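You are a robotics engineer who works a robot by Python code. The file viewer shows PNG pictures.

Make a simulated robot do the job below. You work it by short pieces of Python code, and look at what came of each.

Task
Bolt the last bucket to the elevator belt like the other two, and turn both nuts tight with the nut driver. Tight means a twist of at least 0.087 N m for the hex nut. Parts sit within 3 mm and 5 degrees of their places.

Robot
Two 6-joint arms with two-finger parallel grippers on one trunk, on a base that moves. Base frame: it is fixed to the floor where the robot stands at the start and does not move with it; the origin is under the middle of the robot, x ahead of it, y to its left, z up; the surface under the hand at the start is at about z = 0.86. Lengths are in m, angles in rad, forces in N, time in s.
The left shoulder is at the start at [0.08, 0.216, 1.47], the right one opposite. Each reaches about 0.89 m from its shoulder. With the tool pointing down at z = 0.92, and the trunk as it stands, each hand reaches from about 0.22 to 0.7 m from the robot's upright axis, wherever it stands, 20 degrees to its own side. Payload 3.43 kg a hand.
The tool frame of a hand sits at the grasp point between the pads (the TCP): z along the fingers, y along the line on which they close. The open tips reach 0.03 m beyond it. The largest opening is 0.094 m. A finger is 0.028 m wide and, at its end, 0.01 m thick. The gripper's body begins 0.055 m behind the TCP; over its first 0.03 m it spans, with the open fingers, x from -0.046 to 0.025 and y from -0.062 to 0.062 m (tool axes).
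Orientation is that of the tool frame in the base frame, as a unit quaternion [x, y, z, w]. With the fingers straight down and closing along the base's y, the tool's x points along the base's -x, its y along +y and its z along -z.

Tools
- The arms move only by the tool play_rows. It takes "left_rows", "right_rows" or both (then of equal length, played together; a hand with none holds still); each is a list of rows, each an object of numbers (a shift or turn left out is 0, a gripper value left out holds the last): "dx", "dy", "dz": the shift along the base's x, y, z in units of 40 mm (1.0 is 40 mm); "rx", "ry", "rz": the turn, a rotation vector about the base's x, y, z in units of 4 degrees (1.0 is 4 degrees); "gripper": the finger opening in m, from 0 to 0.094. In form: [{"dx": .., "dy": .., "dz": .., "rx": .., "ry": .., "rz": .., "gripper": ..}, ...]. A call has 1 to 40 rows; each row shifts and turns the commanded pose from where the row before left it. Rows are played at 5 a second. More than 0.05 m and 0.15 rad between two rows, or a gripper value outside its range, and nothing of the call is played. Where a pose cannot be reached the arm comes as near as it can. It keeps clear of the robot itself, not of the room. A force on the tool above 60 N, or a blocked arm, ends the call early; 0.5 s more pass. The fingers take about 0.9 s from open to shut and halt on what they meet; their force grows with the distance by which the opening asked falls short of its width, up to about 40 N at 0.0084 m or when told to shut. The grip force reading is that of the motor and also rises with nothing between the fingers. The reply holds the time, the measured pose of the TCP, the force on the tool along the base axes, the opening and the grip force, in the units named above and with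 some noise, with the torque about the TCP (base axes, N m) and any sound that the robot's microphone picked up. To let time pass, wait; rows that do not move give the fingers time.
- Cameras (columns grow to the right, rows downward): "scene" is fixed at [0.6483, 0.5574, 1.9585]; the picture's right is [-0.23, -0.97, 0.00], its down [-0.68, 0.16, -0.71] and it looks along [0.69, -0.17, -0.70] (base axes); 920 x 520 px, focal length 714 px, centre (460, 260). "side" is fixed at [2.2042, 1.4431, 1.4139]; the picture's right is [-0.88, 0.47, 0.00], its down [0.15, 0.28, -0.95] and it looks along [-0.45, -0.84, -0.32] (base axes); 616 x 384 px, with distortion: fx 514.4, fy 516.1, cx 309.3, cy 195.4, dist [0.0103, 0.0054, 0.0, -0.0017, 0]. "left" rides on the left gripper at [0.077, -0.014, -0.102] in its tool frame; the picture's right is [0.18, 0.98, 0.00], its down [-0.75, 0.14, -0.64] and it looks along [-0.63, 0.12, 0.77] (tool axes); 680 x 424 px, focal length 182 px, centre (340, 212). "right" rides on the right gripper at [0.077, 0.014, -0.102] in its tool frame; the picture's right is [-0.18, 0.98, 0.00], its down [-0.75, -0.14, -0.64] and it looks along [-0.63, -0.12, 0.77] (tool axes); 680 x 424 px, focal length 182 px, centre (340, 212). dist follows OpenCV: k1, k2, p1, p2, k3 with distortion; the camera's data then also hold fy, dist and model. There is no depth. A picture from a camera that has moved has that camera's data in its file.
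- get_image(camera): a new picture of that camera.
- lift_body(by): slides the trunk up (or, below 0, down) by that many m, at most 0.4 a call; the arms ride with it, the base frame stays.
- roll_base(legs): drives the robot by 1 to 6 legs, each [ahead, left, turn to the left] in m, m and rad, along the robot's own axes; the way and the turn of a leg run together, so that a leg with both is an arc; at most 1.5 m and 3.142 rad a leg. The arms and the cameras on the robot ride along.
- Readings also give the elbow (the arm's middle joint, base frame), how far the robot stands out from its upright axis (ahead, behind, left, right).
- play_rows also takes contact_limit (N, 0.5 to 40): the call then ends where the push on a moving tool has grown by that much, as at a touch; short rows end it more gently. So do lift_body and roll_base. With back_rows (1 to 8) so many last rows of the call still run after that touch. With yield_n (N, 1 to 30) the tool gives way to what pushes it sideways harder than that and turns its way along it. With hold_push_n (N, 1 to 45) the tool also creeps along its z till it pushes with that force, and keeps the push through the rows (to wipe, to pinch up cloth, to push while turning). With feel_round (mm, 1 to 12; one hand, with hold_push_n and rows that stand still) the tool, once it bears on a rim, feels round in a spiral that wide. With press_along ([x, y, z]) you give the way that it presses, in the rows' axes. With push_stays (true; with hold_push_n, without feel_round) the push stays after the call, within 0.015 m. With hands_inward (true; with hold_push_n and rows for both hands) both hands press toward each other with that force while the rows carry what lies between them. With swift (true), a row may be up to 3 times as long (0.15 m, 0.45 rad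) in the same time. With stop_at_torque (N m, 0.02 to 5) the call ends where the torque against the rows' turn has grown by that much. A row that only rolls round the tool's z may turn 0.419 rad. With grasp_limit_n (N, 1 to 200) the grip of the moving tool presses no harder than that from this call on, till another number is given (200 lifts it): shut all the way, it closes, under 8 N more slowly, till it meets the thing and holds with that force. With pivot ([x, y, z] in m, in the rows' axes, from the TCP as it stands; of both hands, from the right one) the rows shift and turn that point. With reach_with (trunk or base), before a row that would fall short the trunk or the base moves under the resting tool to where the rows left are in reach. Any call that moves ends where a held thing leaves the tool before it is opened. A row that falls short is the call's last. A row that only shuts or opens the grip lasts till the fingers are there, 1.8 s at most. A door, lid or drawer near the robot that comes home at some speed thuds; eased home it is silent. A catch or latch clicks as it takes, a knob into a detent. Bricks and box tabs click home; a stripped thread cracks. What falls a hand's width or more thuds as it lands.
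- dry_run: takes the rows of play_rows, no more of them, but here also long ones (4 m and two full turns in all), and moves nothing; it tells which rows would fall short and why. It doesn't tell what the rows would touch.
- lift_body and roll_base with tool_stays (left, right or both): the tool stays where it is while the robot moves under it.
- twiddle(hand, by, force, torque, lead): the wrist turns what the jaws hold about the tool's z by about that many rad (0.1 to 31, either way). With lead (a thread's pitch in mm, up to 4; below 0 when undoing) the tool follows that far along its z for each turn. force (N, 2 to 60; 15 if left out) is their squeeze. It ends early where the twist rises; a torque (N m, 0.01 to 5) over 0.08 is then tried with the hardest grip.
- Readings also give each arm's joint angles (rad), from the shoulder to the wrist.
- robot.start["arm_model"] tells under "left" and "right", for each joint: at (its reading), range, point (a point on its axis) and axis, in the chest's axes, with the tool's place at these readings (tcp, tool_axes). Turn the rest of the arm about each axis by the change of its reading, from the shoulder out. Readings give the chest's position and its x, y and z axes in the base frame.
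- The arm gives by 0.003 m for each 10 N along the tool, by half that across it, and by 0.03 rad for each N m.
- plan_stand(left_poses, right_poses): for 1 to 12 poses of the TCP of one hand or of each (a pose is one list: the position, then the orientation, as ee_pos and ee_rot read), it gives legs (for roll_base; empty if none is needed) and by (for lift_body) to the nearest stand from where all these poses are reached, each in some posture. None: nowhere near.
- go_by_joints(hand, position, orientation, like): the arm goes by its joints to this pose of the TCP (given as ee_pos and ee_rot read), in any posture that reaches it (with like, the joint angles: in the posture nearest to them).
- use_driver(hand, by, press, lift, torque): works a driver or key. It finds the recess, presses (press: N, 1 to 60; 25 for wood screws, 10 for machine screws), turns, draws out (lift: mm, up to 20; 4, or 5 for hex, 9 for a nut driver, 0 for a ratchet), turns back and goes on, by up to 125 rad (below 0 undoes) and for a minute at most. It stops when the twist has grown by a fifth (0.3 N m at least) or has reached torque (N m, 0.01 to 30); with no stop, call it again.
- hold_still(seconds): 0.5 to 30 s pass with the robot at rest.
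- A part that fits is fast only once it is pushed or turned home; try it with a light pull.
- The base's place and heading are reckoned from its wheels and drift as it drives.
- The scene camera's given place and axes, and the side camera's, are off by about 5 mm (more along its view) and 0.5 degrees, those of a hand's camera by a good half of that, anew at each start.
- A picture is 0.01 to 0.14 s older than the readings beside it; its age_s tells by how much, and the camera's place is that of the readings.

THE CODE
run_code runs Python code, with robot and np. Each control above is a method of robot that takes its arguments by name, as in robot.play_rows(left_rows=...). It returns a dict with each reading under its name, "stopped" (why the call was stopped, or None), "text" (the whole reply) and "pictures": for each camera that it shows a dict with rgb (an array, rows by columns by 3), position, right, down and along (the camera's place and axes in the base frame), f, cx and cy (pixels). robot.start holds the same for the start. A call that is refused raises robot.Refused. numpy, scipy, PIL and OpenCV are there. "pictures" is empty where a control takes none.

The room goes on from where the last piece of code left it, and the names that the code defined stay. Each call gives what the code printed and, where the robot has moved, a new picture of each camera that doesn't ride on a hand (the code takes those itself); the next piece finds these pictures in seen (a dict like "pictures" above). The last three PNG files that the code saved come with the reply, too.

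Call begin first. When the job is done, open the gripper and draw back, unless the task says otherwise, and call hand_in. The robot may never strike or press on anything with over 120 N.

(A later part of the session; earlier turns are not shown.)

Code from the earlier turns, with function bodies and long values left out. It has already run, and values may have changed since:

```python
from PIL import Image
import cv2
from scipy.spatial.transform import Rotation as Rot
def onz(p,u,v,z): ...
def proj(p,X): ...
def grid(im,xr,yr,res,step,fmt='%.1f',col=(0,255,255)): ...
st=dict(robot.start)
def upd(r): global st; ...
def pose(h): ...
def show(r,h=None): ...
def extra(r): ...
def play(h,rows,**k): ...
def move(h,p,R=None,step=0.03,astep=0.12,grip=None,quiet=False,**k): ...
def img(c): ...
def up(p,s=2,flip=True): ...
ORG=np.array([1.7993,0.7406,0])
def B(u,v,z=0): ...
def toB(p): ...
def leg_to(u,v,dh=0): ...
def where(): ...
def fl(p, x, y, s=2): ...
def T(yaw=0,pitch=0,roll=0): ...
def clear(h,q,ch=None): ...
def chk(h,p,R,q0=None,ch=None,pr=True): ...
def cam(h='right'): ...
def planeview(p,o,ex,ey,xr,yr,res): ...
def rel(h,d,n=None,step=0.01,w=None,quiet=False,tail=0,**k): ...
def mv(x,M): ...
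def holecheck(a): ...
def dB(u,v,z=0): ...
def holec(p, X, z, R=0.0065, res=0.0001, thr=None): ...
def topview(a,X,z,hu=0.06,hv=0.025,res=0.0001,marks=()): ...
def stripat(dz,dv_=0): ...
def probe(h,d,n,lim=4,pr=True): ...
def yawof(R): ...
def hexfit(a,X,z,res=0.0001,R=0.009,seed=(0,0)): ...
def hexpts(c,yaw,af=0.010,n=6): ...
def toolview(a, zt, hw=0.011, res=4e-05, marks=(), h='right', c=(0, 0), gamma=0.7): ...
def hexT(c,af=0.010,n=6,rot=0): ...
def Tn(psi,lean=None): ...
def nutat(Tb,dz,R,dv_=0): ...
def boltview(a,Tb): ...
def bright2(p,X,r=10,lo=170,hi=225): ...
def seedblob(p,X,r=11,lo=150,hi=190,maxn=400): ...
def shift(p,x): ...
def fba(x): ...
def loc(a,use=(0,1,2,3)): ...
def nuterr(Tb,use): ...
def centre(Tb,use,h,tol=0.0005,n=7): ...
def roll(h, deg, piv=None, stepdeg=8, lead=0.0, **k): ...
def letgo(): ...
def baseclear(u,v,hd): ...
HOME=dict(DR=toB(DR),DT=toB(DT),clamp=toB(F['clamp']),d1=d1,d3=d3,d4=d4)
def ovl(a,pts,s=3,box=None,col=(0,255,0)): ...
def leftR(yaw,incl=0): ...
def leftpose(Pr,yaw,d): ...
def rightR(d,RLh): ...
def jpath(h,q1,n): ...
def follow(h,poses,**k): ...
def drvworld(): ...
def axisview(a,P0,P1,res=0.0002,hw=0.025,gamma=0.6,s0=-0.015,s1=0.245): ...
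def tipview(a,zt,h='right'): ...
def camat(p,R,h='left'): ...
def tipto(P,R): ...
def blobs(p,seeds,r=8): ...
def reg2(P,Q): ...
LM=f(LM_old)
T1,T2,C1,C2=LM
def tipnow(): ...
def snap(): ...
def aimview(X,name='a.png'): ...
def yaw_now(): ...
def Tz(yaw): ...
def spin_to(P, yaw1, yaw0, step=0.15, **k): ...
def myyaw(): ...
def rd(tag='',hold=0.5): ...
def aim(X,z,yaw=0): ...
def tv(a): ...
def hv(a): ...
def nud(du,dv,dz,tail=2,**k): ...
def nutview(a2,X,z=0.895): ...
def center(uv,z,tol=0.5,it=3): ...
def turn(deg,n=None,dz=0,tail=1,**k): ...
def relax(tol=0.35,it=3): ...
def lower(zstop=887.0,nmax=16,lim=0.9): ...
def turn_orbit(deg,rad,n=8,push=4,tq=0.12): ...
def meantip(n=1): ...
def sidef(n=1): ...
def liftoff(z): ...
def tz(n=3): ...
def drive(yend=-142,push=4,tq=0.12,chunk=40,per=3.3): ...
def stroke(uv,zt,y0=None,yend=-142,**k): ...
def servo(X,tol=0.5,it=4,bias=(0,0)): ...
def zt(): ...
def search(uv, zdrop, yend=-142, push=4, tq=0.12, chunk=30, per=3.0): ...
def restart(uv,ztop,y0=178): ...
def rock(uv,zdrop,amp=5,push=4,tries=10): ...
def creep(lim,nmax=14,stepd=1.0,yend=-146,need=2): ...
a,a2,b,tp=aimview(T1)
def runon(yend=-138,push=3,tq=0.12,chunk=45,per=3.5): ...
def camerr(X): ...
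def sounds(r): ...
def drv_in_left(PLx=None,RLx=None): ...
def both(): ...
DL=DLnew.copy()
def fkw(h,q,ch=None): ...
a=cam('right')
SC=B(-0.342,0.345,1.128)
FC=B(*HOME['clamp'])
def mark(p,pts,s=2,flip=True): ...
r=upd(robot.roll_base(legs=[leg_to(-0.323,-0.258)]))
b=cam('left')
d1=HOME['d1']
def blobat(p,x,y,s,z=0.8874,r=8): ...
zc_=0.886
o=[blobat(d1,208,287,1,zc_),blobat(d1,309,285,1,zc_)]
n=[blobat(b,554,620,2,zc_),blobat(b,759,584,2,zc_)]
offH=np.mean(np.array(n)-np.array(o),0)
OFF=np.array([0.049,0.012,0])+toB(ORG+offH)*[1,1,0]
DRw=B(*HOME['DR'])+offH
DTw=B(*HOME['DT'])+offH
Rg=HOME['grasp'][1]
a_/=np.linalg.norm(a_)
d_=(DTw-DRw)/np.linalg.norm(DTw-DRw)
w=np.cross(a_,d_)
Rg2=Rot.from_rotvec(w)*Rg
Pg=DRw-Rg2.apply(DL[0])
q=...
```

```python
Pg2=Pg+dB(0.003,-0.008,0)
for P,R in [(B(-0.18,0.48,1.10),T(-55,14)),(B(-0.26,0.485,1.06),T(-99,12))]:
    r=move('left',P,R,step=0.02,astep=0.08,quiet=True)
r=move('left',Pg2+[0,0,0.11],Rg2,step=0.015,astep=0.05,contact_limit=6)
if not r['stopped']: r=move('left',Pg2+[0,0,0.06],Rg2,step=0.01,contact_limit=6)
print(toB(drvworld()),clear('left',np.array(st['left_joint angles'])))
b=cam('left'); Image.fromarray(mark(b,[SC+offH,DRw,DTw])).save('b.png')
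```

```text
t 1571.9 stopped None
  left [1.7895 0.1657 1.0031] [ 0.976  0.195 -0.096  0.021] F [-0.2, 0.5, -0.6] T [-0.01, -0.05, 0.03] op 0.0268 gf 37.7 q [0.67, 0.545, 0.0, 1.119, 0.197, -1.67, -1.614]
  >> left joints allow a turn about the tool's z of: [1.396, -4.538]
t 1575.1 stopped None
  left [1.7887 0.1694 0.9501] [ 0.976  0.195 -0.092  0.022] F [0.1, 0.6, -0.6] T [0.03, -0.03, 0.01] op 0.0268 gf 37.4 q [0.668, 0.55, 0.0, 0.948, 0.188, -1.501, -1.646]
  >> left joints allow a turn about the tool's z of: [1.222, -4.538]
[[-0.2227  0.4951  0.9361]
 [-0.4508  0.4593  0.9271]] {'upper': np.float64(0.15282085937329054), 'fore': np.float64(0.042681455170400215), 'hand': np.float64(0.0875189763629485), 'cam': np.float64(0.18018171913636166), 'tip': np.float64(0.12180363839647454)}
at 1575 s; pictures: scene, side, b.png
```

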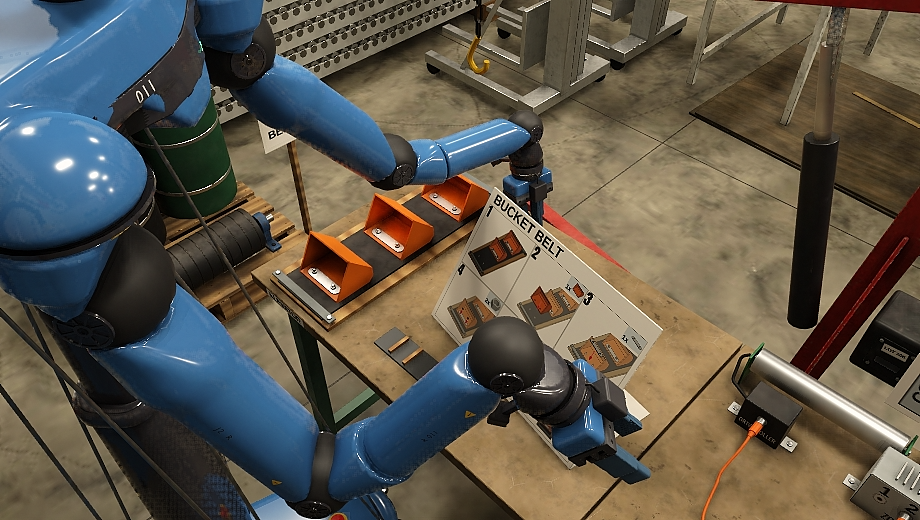

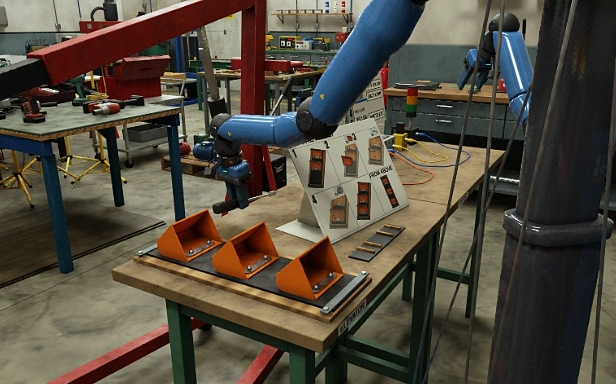

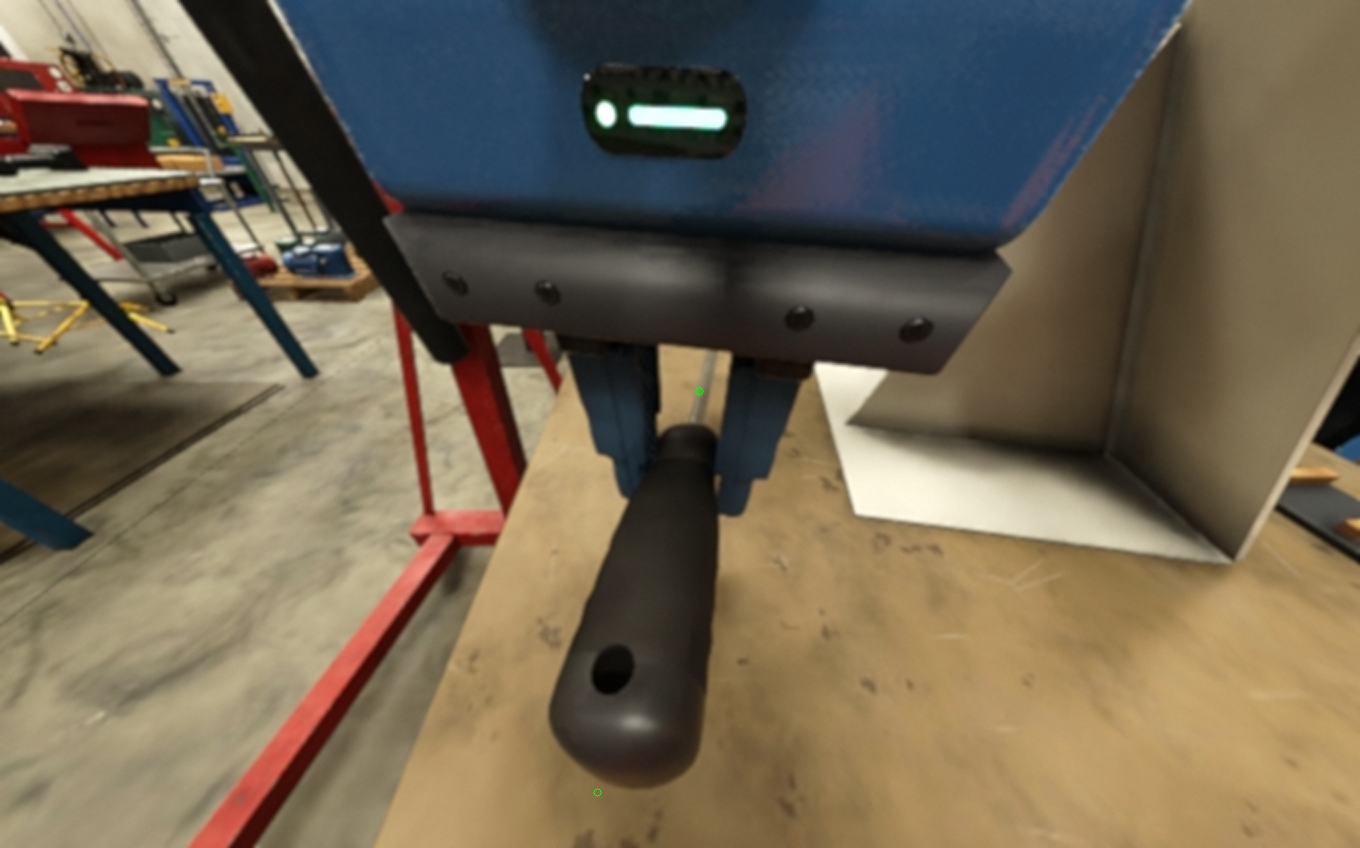

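```python
r=move('left',Pg2+[0,0,0.025],Rg2,step=0.006,contact_limit=4)
if not r['stopped']:
    r=move('left',Pg2+[0,0,0.008],Rg2,step=0.003,contact_limit=4)
print(toB(drvworld()))
if not r['stopped']:
  for i in range(14):
    r=rel('left',[0,0,-0.001],n=1,tail=3,quiet=True); f=st['left_wrist_force']
    print(i,toB(pose('left')[0]),f,st['left_wrist_torque'],toB(drvworld())[:,2],sounds(r) or '')
    if f[2]>1.2: break
b=cam('left'); Image.fromarray(mark(b,[SC+offH,DRw,DTw])).save('b.png')
```

```text
t 1576.8 stopped None
  left [1.7892 0.1678 0.9166] [ 0.975  0.2   -0.095  0.019] F [-0.2, 0.0, -1.4] T [0.04, -0.01, -0.02] op 0.0268 gf 37.9 q [0.672, 0.602, 0.0, 0.747, 0.199, -1.365, -1.667]
  >> left joints allow a turn about the tool's z of: [1.222, -4.538]
t 1578.5 stopped None
  left [1.7889 0.1692 0.8988] [ 0.976  0.195 -0.096  0.022] F [-0.6, 0.3, -1.6] T [0.02, -0.04, -0.02] op 0.0268 gf 37.7 q [0.674, 0.634, 0.0, 0.63, 0.206, -1.276, -1.696]
  >> left joints allow a turn about the tool's z of: [1.222, -4.712]
[[-0.2228  0.4954  0.8841]
 [-0.4509  0.4594  0.877 ]]
0 [-0.3086  0.4816  0.9   ] [0.1, -0.6, -1.0] [-0.01, -0.03, -0.03] [0.8853 0.8782] 
1 [-0.3076  0.4813  0.8975] [-0.3, 0.0, -1.3] [0.02, -0.06, 0.0] [0.8828 0.8757] 
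2 [-0.3076  0.4815  0.8972] [1.0, -0.8, -1.7] [0.03, -0.03, 0.02] [0.8825 0.8754] 
3 [-0.3088  0.4814  0.8958] [-0.5, -1.2, -0.3] [0.01, 0.0, 0.0] [0.8811 0.874 ] 
4 [-0.3094  0.4808  0.8955] [0.1, -0.6, -0.9] [0.03, -0.03, 0.01] [0.8808 0.8737] 
5 [-0.3088  0.4828  0.8935] [-0.3, -0.2, -1.2] [0.0, -0.06, -0.01] [0.8788 0.8717] 
6 [-0.309   0.4819  0.8926] [0.1, -0.3, -2.0] [0.03, -0.04, 0.0] [0.8779 0.8708] 
7 [-0.3091  0.482   0.8923] [-0.5, -0.1, -0.1] [0.01, -0.05, 0.01] [0.8778 0.8701] 
8 [-0.3091  0.4821  0.8923] [0.3, -0.4, 3.5] [0.13, -0.04, 0.0] [0.8778 0.8701]
at 1587 s; pictures: scene, side, b.png
```

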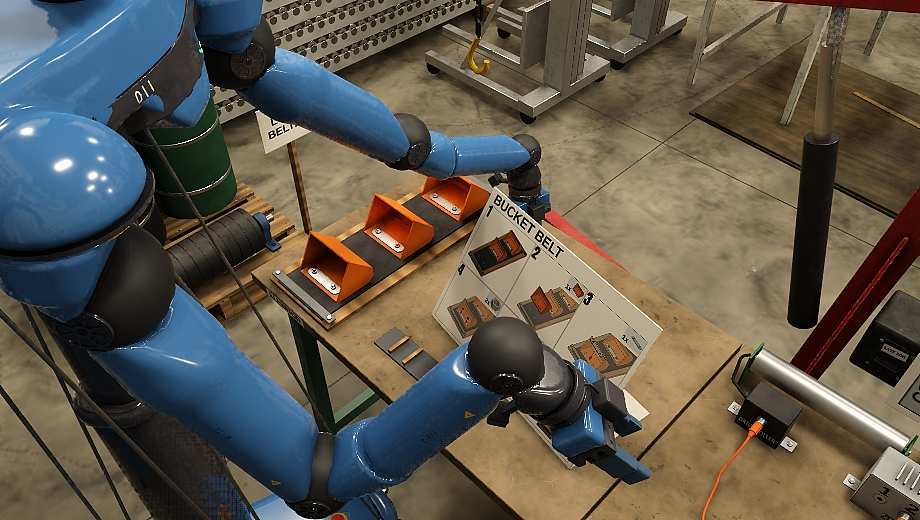

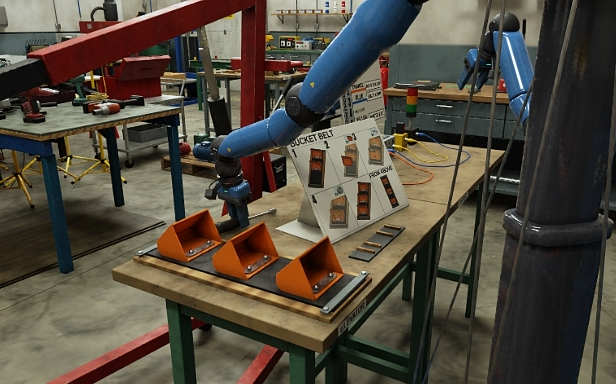

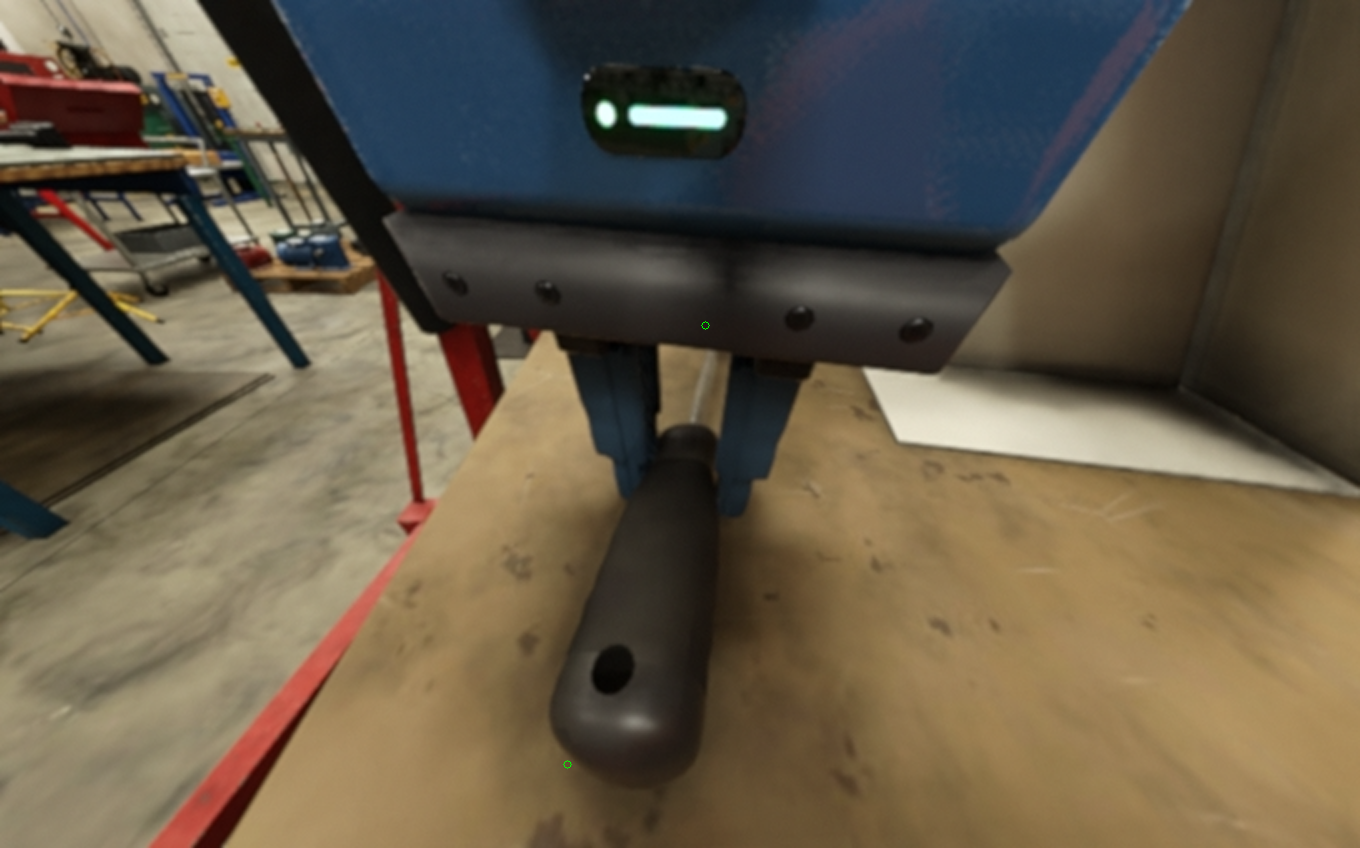

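```python
rel('left',[0,0,0.001],n=1,tail=2,quiet=True)
for g in (0.0245,0.029,0.034,0.05):
    r=play('left',[{'gripper':g}]+[{}]*4); print(g,st['left_opening'],st['left_gripper_force'],st['left_wrist_force'],sounds(r) or '')
upd(robot.hold_still(seconds=1))
r=rel('left',[0,0,0.03],n=6,contact_limit=5)
r=move('left',B(-0.305,0.483,0.97),Rg2,step=0.01)
b=cam('left'); Image.fromarray(np.hstack([mark(b,[DRw,DTw])[300:848,400:1100],mark(HOME['d4'],[B(*HOME['DR']),B(*HOME['DT'])])[300:848,400:1100]])).save('b.png')
```

```text
0.0245 0.0272 13.6 [-0.1, 0.2, 0.9] 
0.029 0.029 0.2 [0.9, 0.3, 0.9] 
0.034 0.0344 0.1 [0.1, 0.4, 1.3] 
0.05 0.0497 0.0 [0.5, -1.3, 0.1] 
t 1595.6 stopped None
  left [1.7887 0.1698 0.9218] [ 0.976  0.196 -0.094  0.018] F [-0.1, -0.1, -0.3] T [0.0, 0.02, -0.04] op 0.05 gf 0.0 q [0.67, 0.593, 0.0, 0.778, 0.195, -1.386, -1.67]
  >> left joints allow a turn about the tool's z of: [1.222, -4.538]
t 1597.0 stopped None
  left [1.7919 0.1681 0.9687] [ 0.976  0.196 -0.095  0.023] F [0.2, -0.3, 0.1] T [0.0, 0.03, -0.04] op 0.05 gf 0.1 q [0.677, 0.55, 0.0, 1.005, 0.197, -1.562, -1.642]
  >> left joints allow a turn about the tool's z of: [1.222, -4.538]
at 1597 s; pictures: scene, side, b.png
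```

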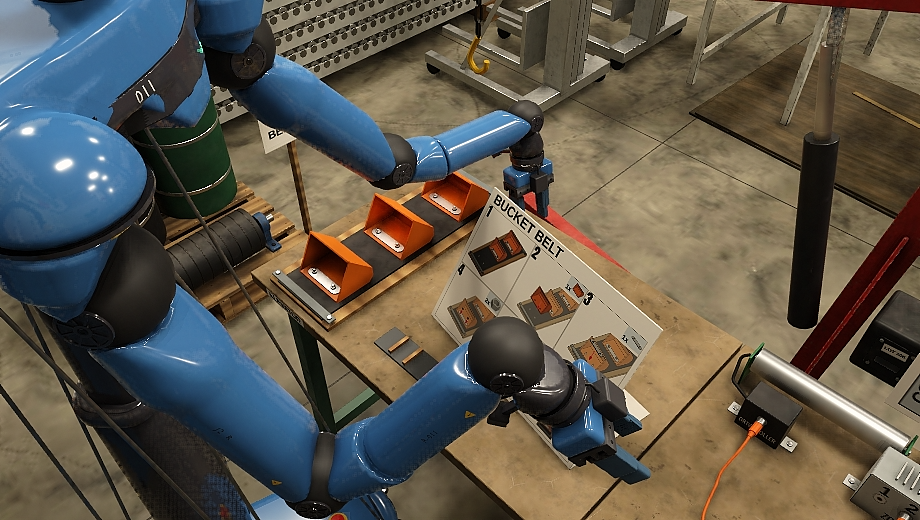

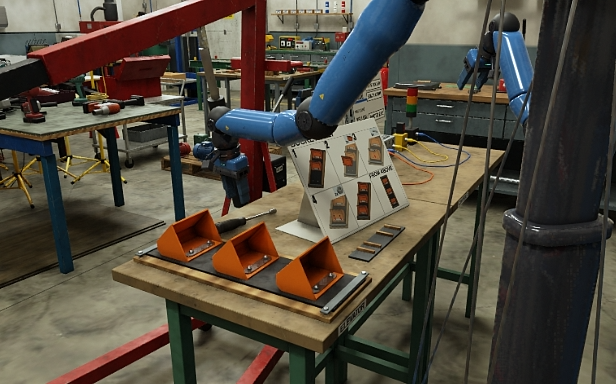

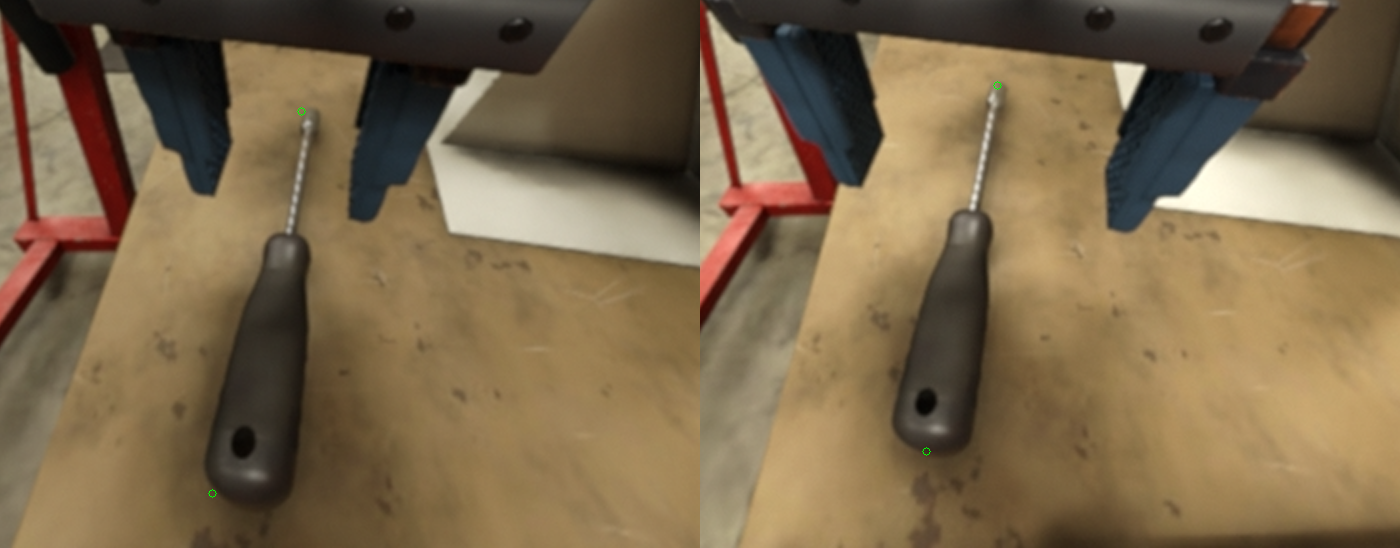

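```python
for P,R in [(B(-0.29,0.485,1.03),T(-99,12)),(B(-0.25,0.485,1.07),T(-90,13)),(B(-0.18,0.48,1.11),T(-55,15)),(B(-0.1,0.47,1.13),T(-10,16))]:
    r=move('left',P,R,step=0.025,astep=0.1,quiet=True)
r=upd(robot.roll_base(legs=[leg_to(-0.32,-0.44)])); show(r); extra(r); where()
print(toB(pose('left')[0]))
for P,R in [(B(-0.11,0.15,1.10),T(0,35)),(B(-0.115,0.08,1.05),T(0,35))]:
    chk('left',P,R)
```

```text
t 1604.5 stopped None
  left [1.8625 0.4582 1.1338] [ 0.557  0.818 -0.081  0.118] F [-0.3, 0.9, 0.5] T [-0.03, 0.0, 0.02] op 0.05 gf 0.1 q [1.044, 0.445, 0.0, 1.679, 0.131, -1.869, -0.403]
  right [0.9692 0.4385 1.2507] [ 0.726  0.587 -0.279  0.225] F [-1.2, 0.8, -0.3] T [0.01, -0.02, 0.03] op 0.0506 gf 0.1 q [-0.021, 0.295, 0.0, 2.22, -0.021, -1.784, 0.01]
robot uv [-0.3199 -0.4434] rel heading -43.59 chest z 1.5019 [-0.833, 0.007]
[-0.0941  0.2736  1.1338]
[-0.11  0.15  1.1 ] [ 1.1368 -0.0933  0.      2.1919  0.2101 -1.5268 -0.3229] err 0.0000 margin 0.37 {'upper': 0.462, 'fore': 0.356, 'hand': 0.236, 'cam': 0.323, 'tip': 0.189}
[-0.115  0.08   1.05 ] [ 1.2289 -0.3297  0.      2.2337  0.2653 -1.3574 -0.451 ] err 0.0000 margin 0.33 {'upper': 0.526, 'fore': 0.381, 'hand': 0.255, 'cam': 0.346, 'tip': 0.201}
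at 1605 s; pictures: scene, side
```

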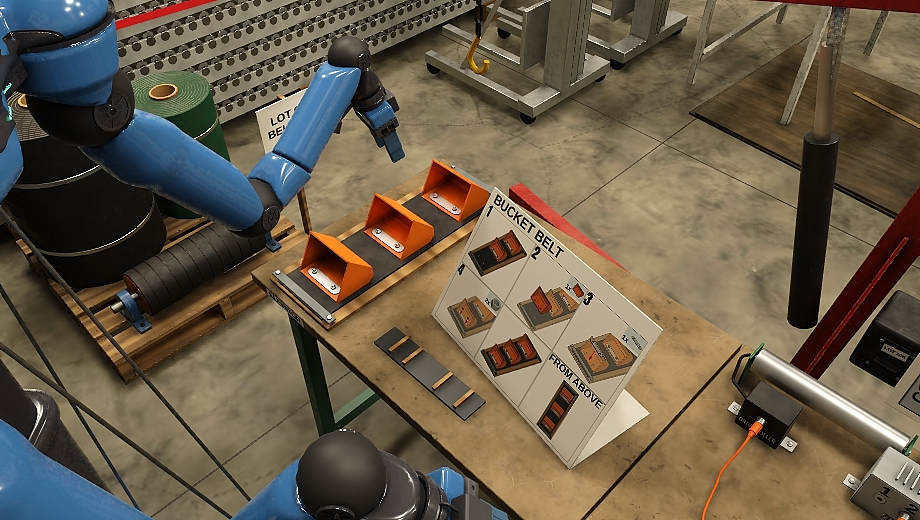

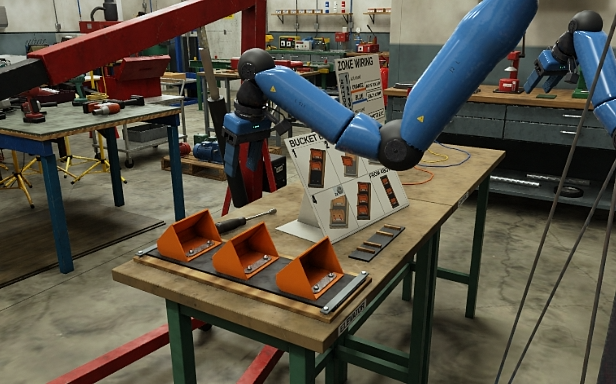

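```python
r=move('left',B(-0.10,0.25,1.09),T(0,25),step=0.025,astep=0.08,grip=0.09,quiet=True)
r=move('left',B(-0.105,0.245,1.04),T(0,32),step=0.015,astep=0.08,quiet=True); f2=cam('left')
r=move('left',B(-0.11,0.075,1.05),T(0,33),step=0.025,astep=0.08); 
r=move('left',B(-0.112,0.065,1.04),T(0,32),step=0.025,astep=0.08,quiet=True); f1=cam('left')
Image.fromarray(np.hstack([np.ascontiguousarray(up(f,3))[500:1272,620:1400] for f in (f1,f2)])).save('a.png')
sc=img('scene'); sd=img('side')
s0=robot.start['pictures']
Image.fromarray(np.vstack([cv2.resize(sc['rgb'][130:350,250:530],None,fx=4,fy=4,interpolation=cv2.INTER_CUBIC)])).save('b.png')
Image.fromarray(np.vstack([cv2.resize(p['rgb'][180:330,100:420],None,fx=4,fy=4,interpolation=cv2.INTER_CUBIC) for p in (s0['side'],sd)])).save('c.png')
```

```text
t 1609.9 stopped None
  left [1.7671 0.5835 1.0485] [ 0.468  0.839 -0.136  0.244] F [-1.5, 0.0, 0.5] T [0.0, 0.01, 0.02] op 0.0903 gf 0.1 q [1.183, -0.222, 0.0, 2.162, 0.225, -1.419, -0.396]
  >> left hand out of reach, approached as far as the arm can: row 6 (row 6: the arm would meet the robot's body; short by 0.016 m and 0.0 rad) | left joints allow a turn about the tool's z of: [2.618, -3.316]
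at 1610 s; pictures: scene, side, a.png, b.png, c.png
```

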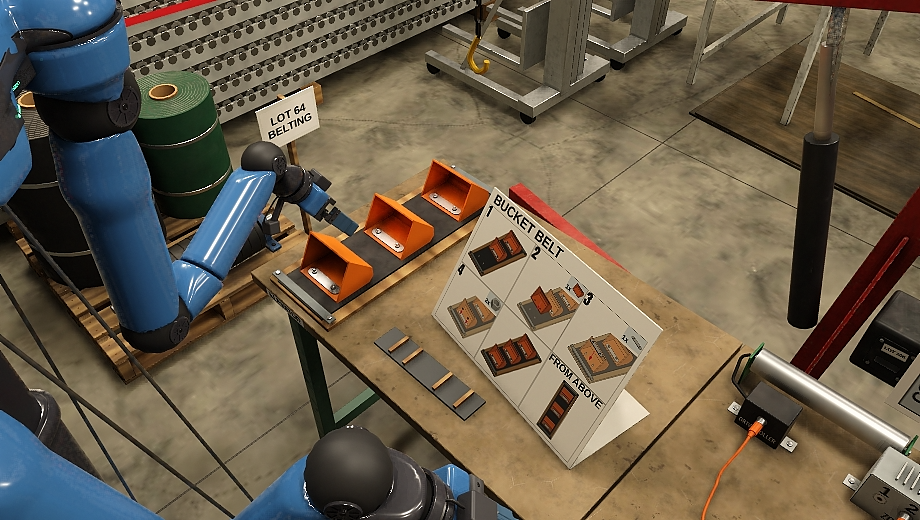

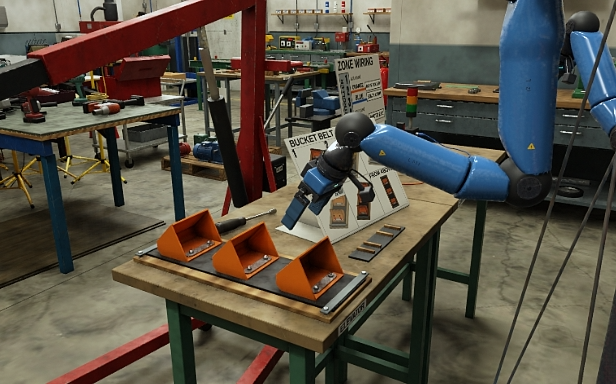

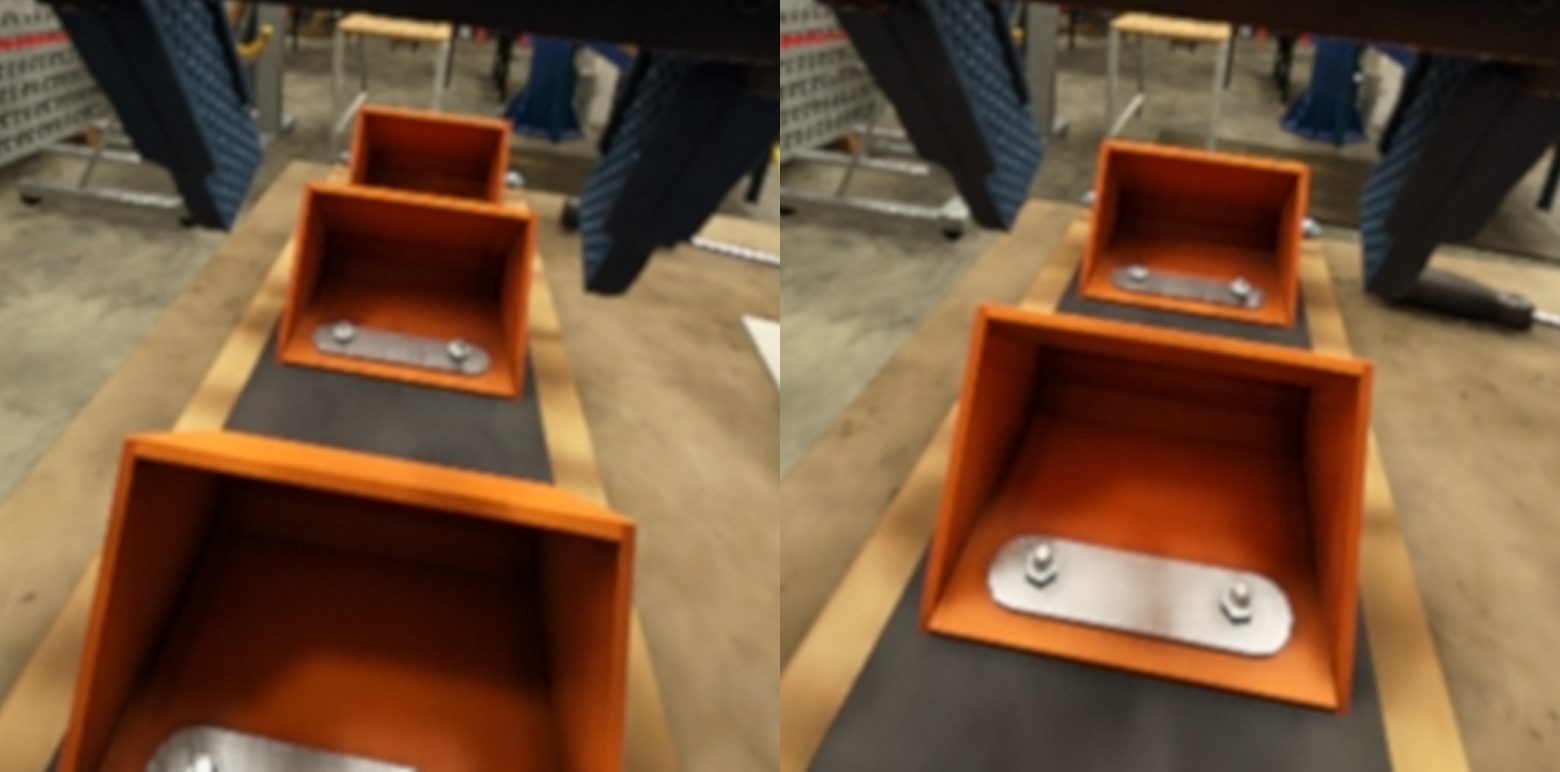

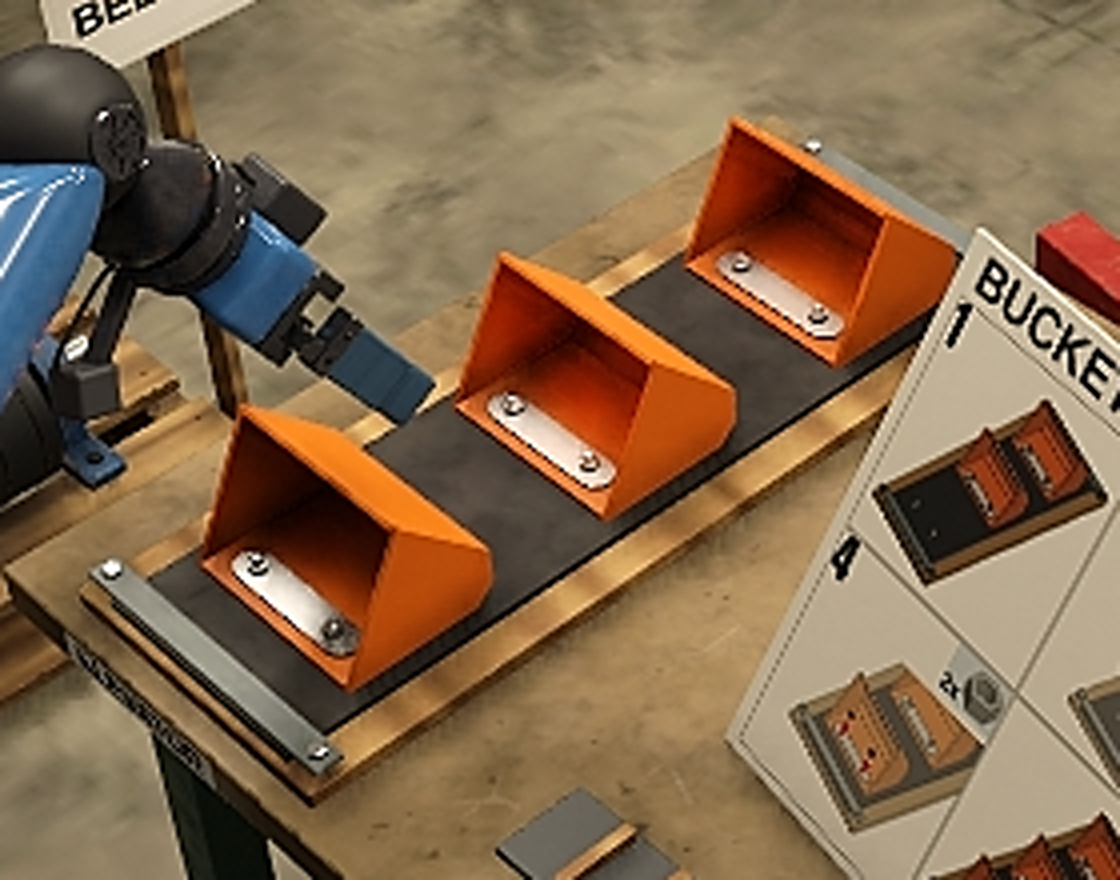

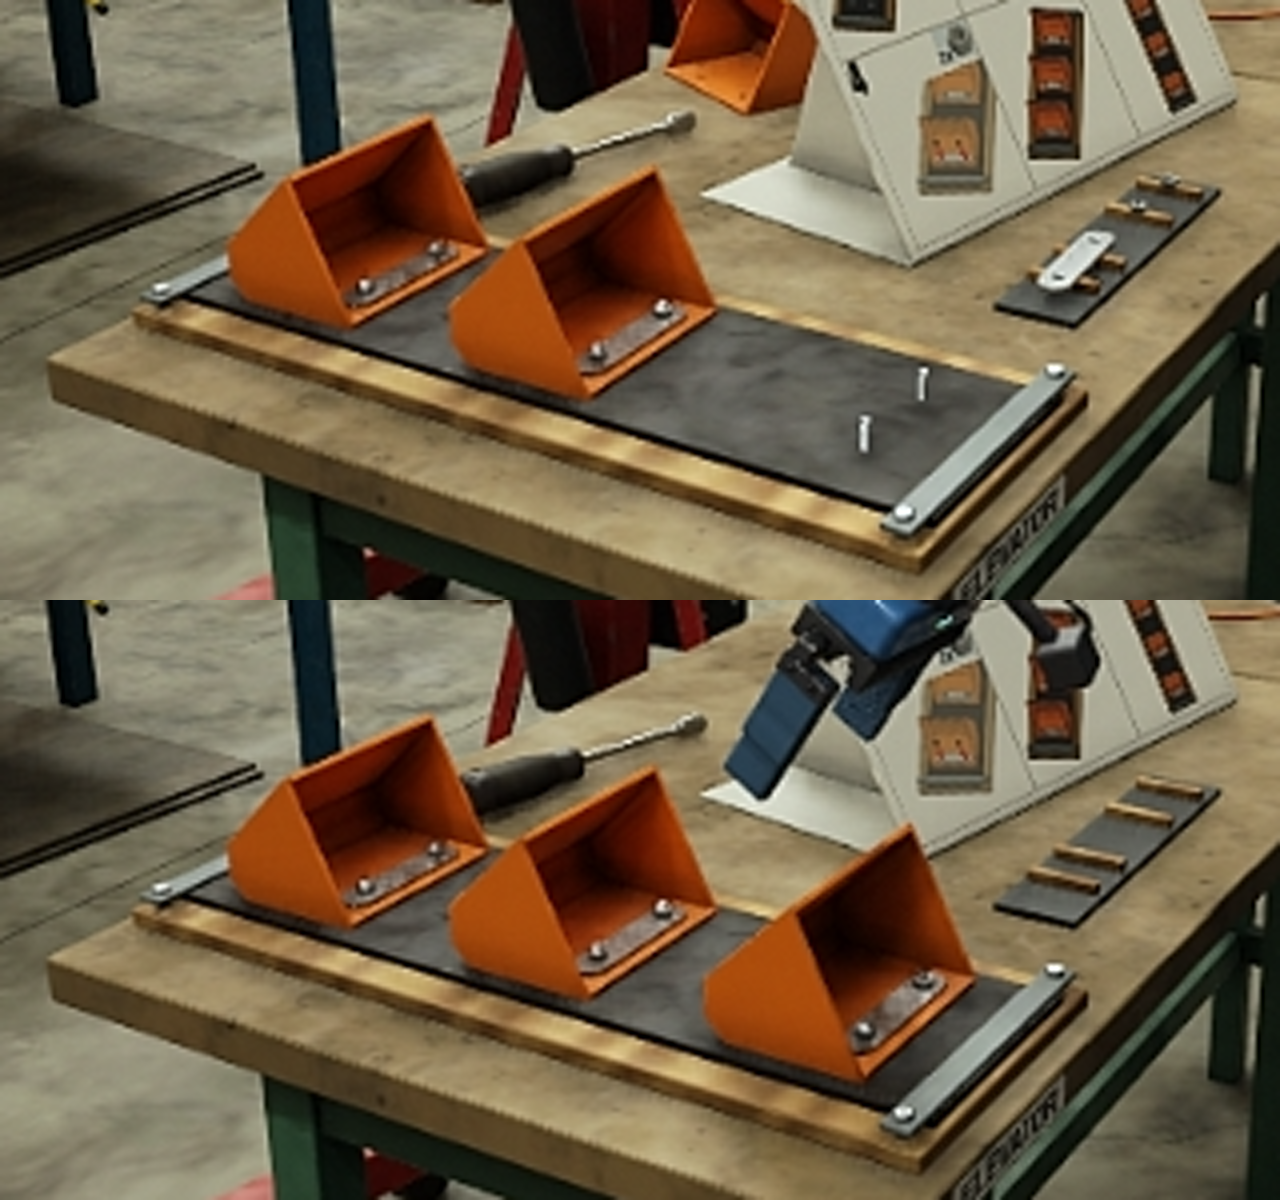

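```python
def sp(x,y,z): return toB(onz(sc,250+x/4,130+y/4,z))[:2]*1000
for nm,pts,z in (('front right',[(838,366),(607,520),(350,690)],0.881),('front left',[(685,264),(456,408),(202,565)],0.883),('lip left',[(733,118),(499,253),(242,405)],0.968),('lip right',[(886,215),(652,361),(392,528)],0.968)):
    P=[sp(x,y,z) for x,y in pts]; print(nm,'off the row by mm',np.round(P[2]-(2*P[1]-P[0]),1))
r=move('left',B(-0.09,0.12,1.13),T(0,35),step=0.025,astep=0.08,grip=0.094,quiet=True)
r=move('left',B(-0.09,0.12,1.24),T(-10,45),step=0.025,astep=0.08)
r=play('right',[{'gripper':0.094}]+[{}]*4)
r=upd(robot.hold_still(seconds=2)); show(r); extra(r)
print([k for k in st.keys()][-8:])
```

```text
front right off the row by mm [0.7 2.1]
front left off the row by mm [1.7 2.7]
lip left off the row by mm [-2.4  1.3]
lip right off the row by mm [-2.6 -0.3]
t 1612.9 stopped None
  left [1.7851 0.5929 1.239 ] [ 0.519  0.763 -0.215  0.319] F [0.1, 0.2, -0.3] T [-0.01, 0.0, 0.02] op 0.0942 gf 0.1 q [1.393, 0.045, 0.0, 2.498, 0.567, -1.88, -0.445]
  >> left joints allow a turn about the tool's z of: [2.443, -3.316]
t 1616.6 stopped None
  left [1.7849 0.5924 1.2393] [ 0.519  0.763 -0.216  0.319] F [-0.2, 0.3, -0.5] T [0.03, 0.02, -0.02] op 0.0942 gf 0.2 q [1.391, 0.045, 0.0, 2.496, 0.567, -1.88, -0.443]
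  right [0.9709 0.4327 1.2489] [ 0.726  0.587 -0.28   0.223] F [-0.5, 0.6, 0.5] T [0.01, 0.01, -0.04] op 0.0938 gf 0.1 q [-0.023, 0.297, 0.0, 2.22, -0.023, -1.785, 0.01]
['stopped in row 5 (right hand)', 'right hand out of reach, approached as far as the arm can', 'left hand out of reach, approached as far as the arm can', 'stopped in row 17 (right hand)', 'turned', 'stopped in row 13 (right hand)', 'stopped in row 9 (right hand)', 'stopped in row 8 (right hand)']
at 1617 s; pictures: scene, side
```

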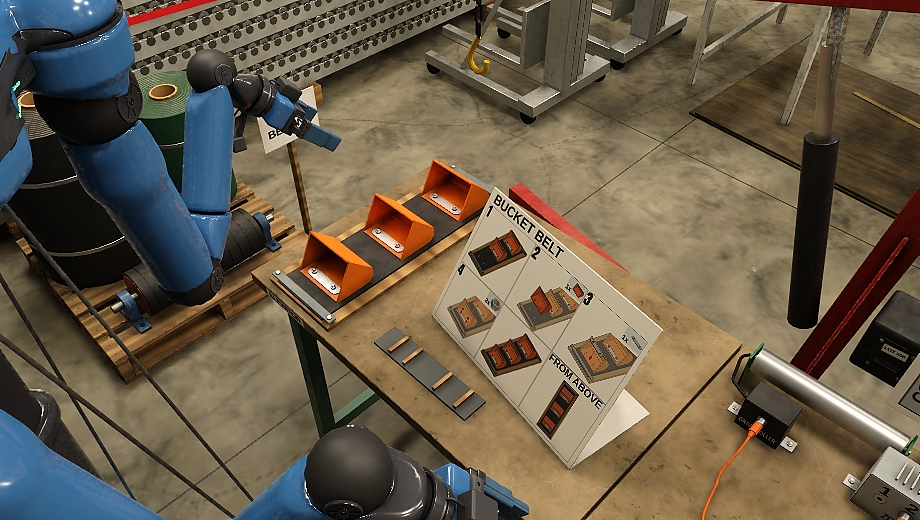

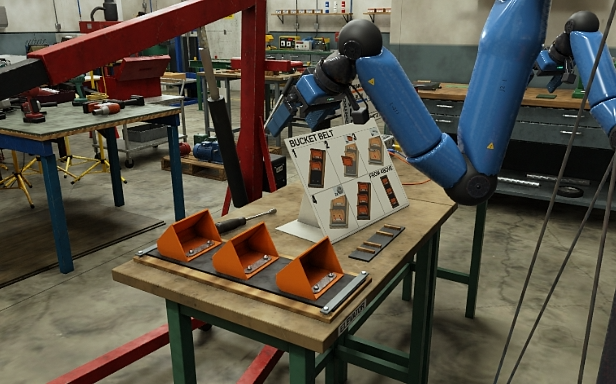

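```python
print(toB(a2['position']))
n1=onz(*fl(f2,620+(1041-780),500+567,3),0.891); n2=onz(*fl(f2,620+(1238-780),500+603,3),0.891); print(toB(n1),toB(n2),np.linalg.norm(n1-n2))
def boltview(p,A,Bb,z):
    c=(A+Bb)/2; ex=(Bb-A); ex[2]=0; ex/=np.linalg.norm(ex); ey=np.cross([0,0,1.],ex)
    im=planeview(p,np.array([c[0],c[1],z]),ex,ey,(-0.07,0.07),(-0.03,0.025),0.0001)
    return grid(im,(-70,70),(-30,25),0.1,5,'%.0f')
Image.fromarray(np.vstack([boltview(a2,T1,T2,0.8835),boltview(f2,n1,n2,0.8835)])).save('a.png')
```

```text
[-0.0754 -0.0097  1.1977]
[-0.0695  0.2443  0.891 ] [-0.1334  0.2477  0.891 ] 0.06399753265926127
at 1617 s; pictures: a.png
```

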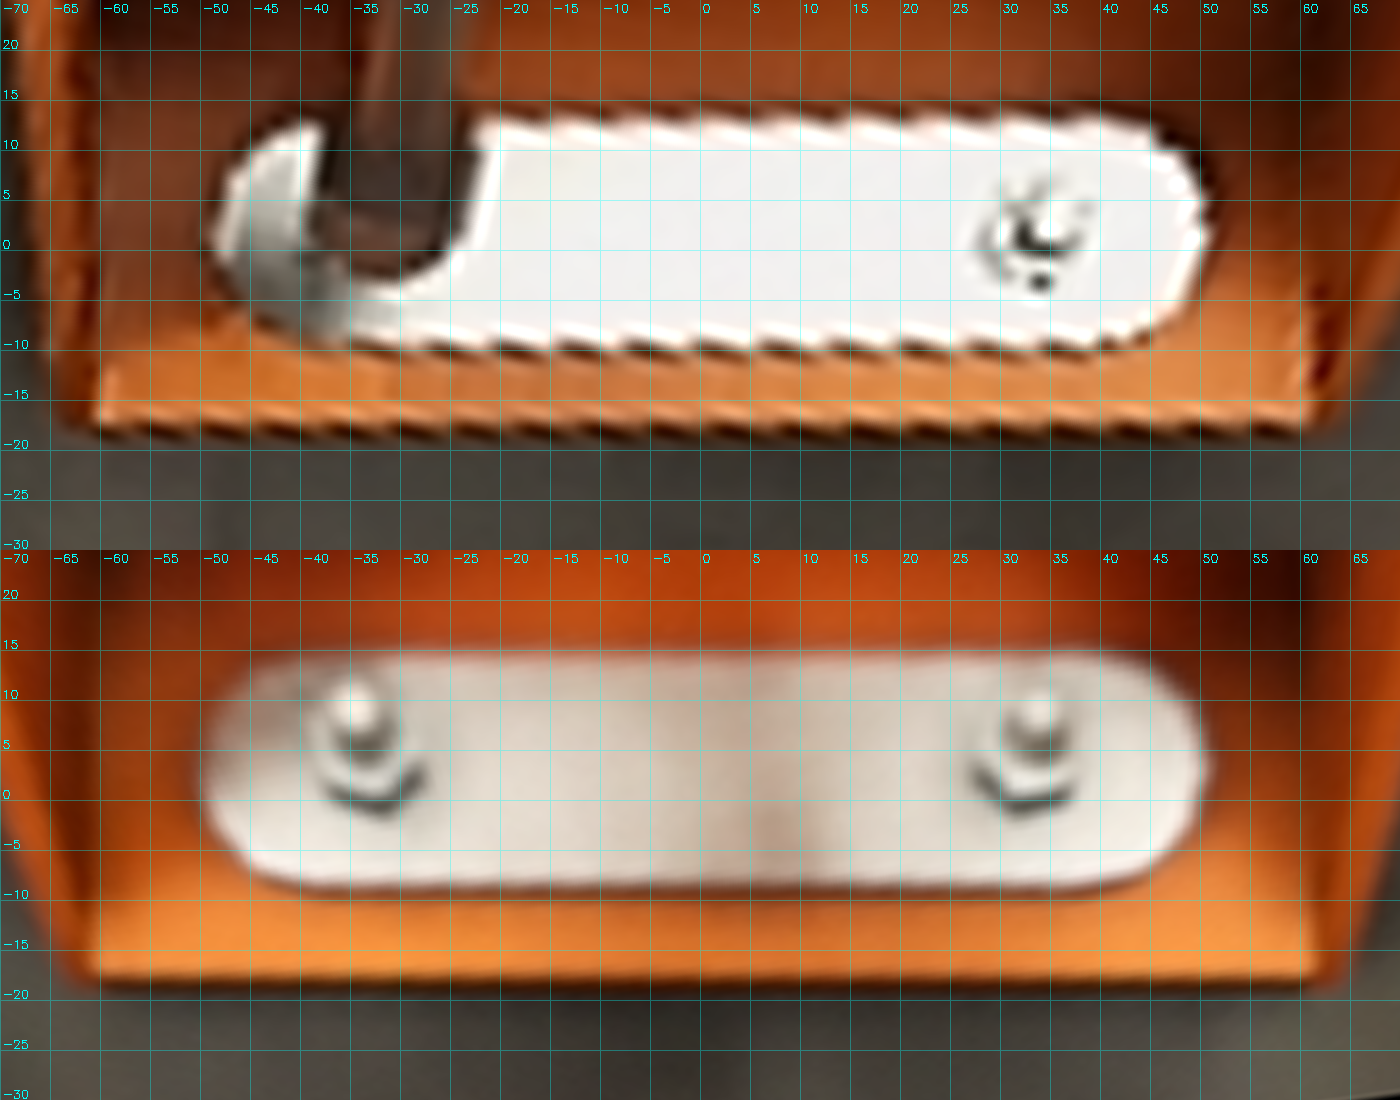

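Request:
hand_in()

```text
Handed in.
```

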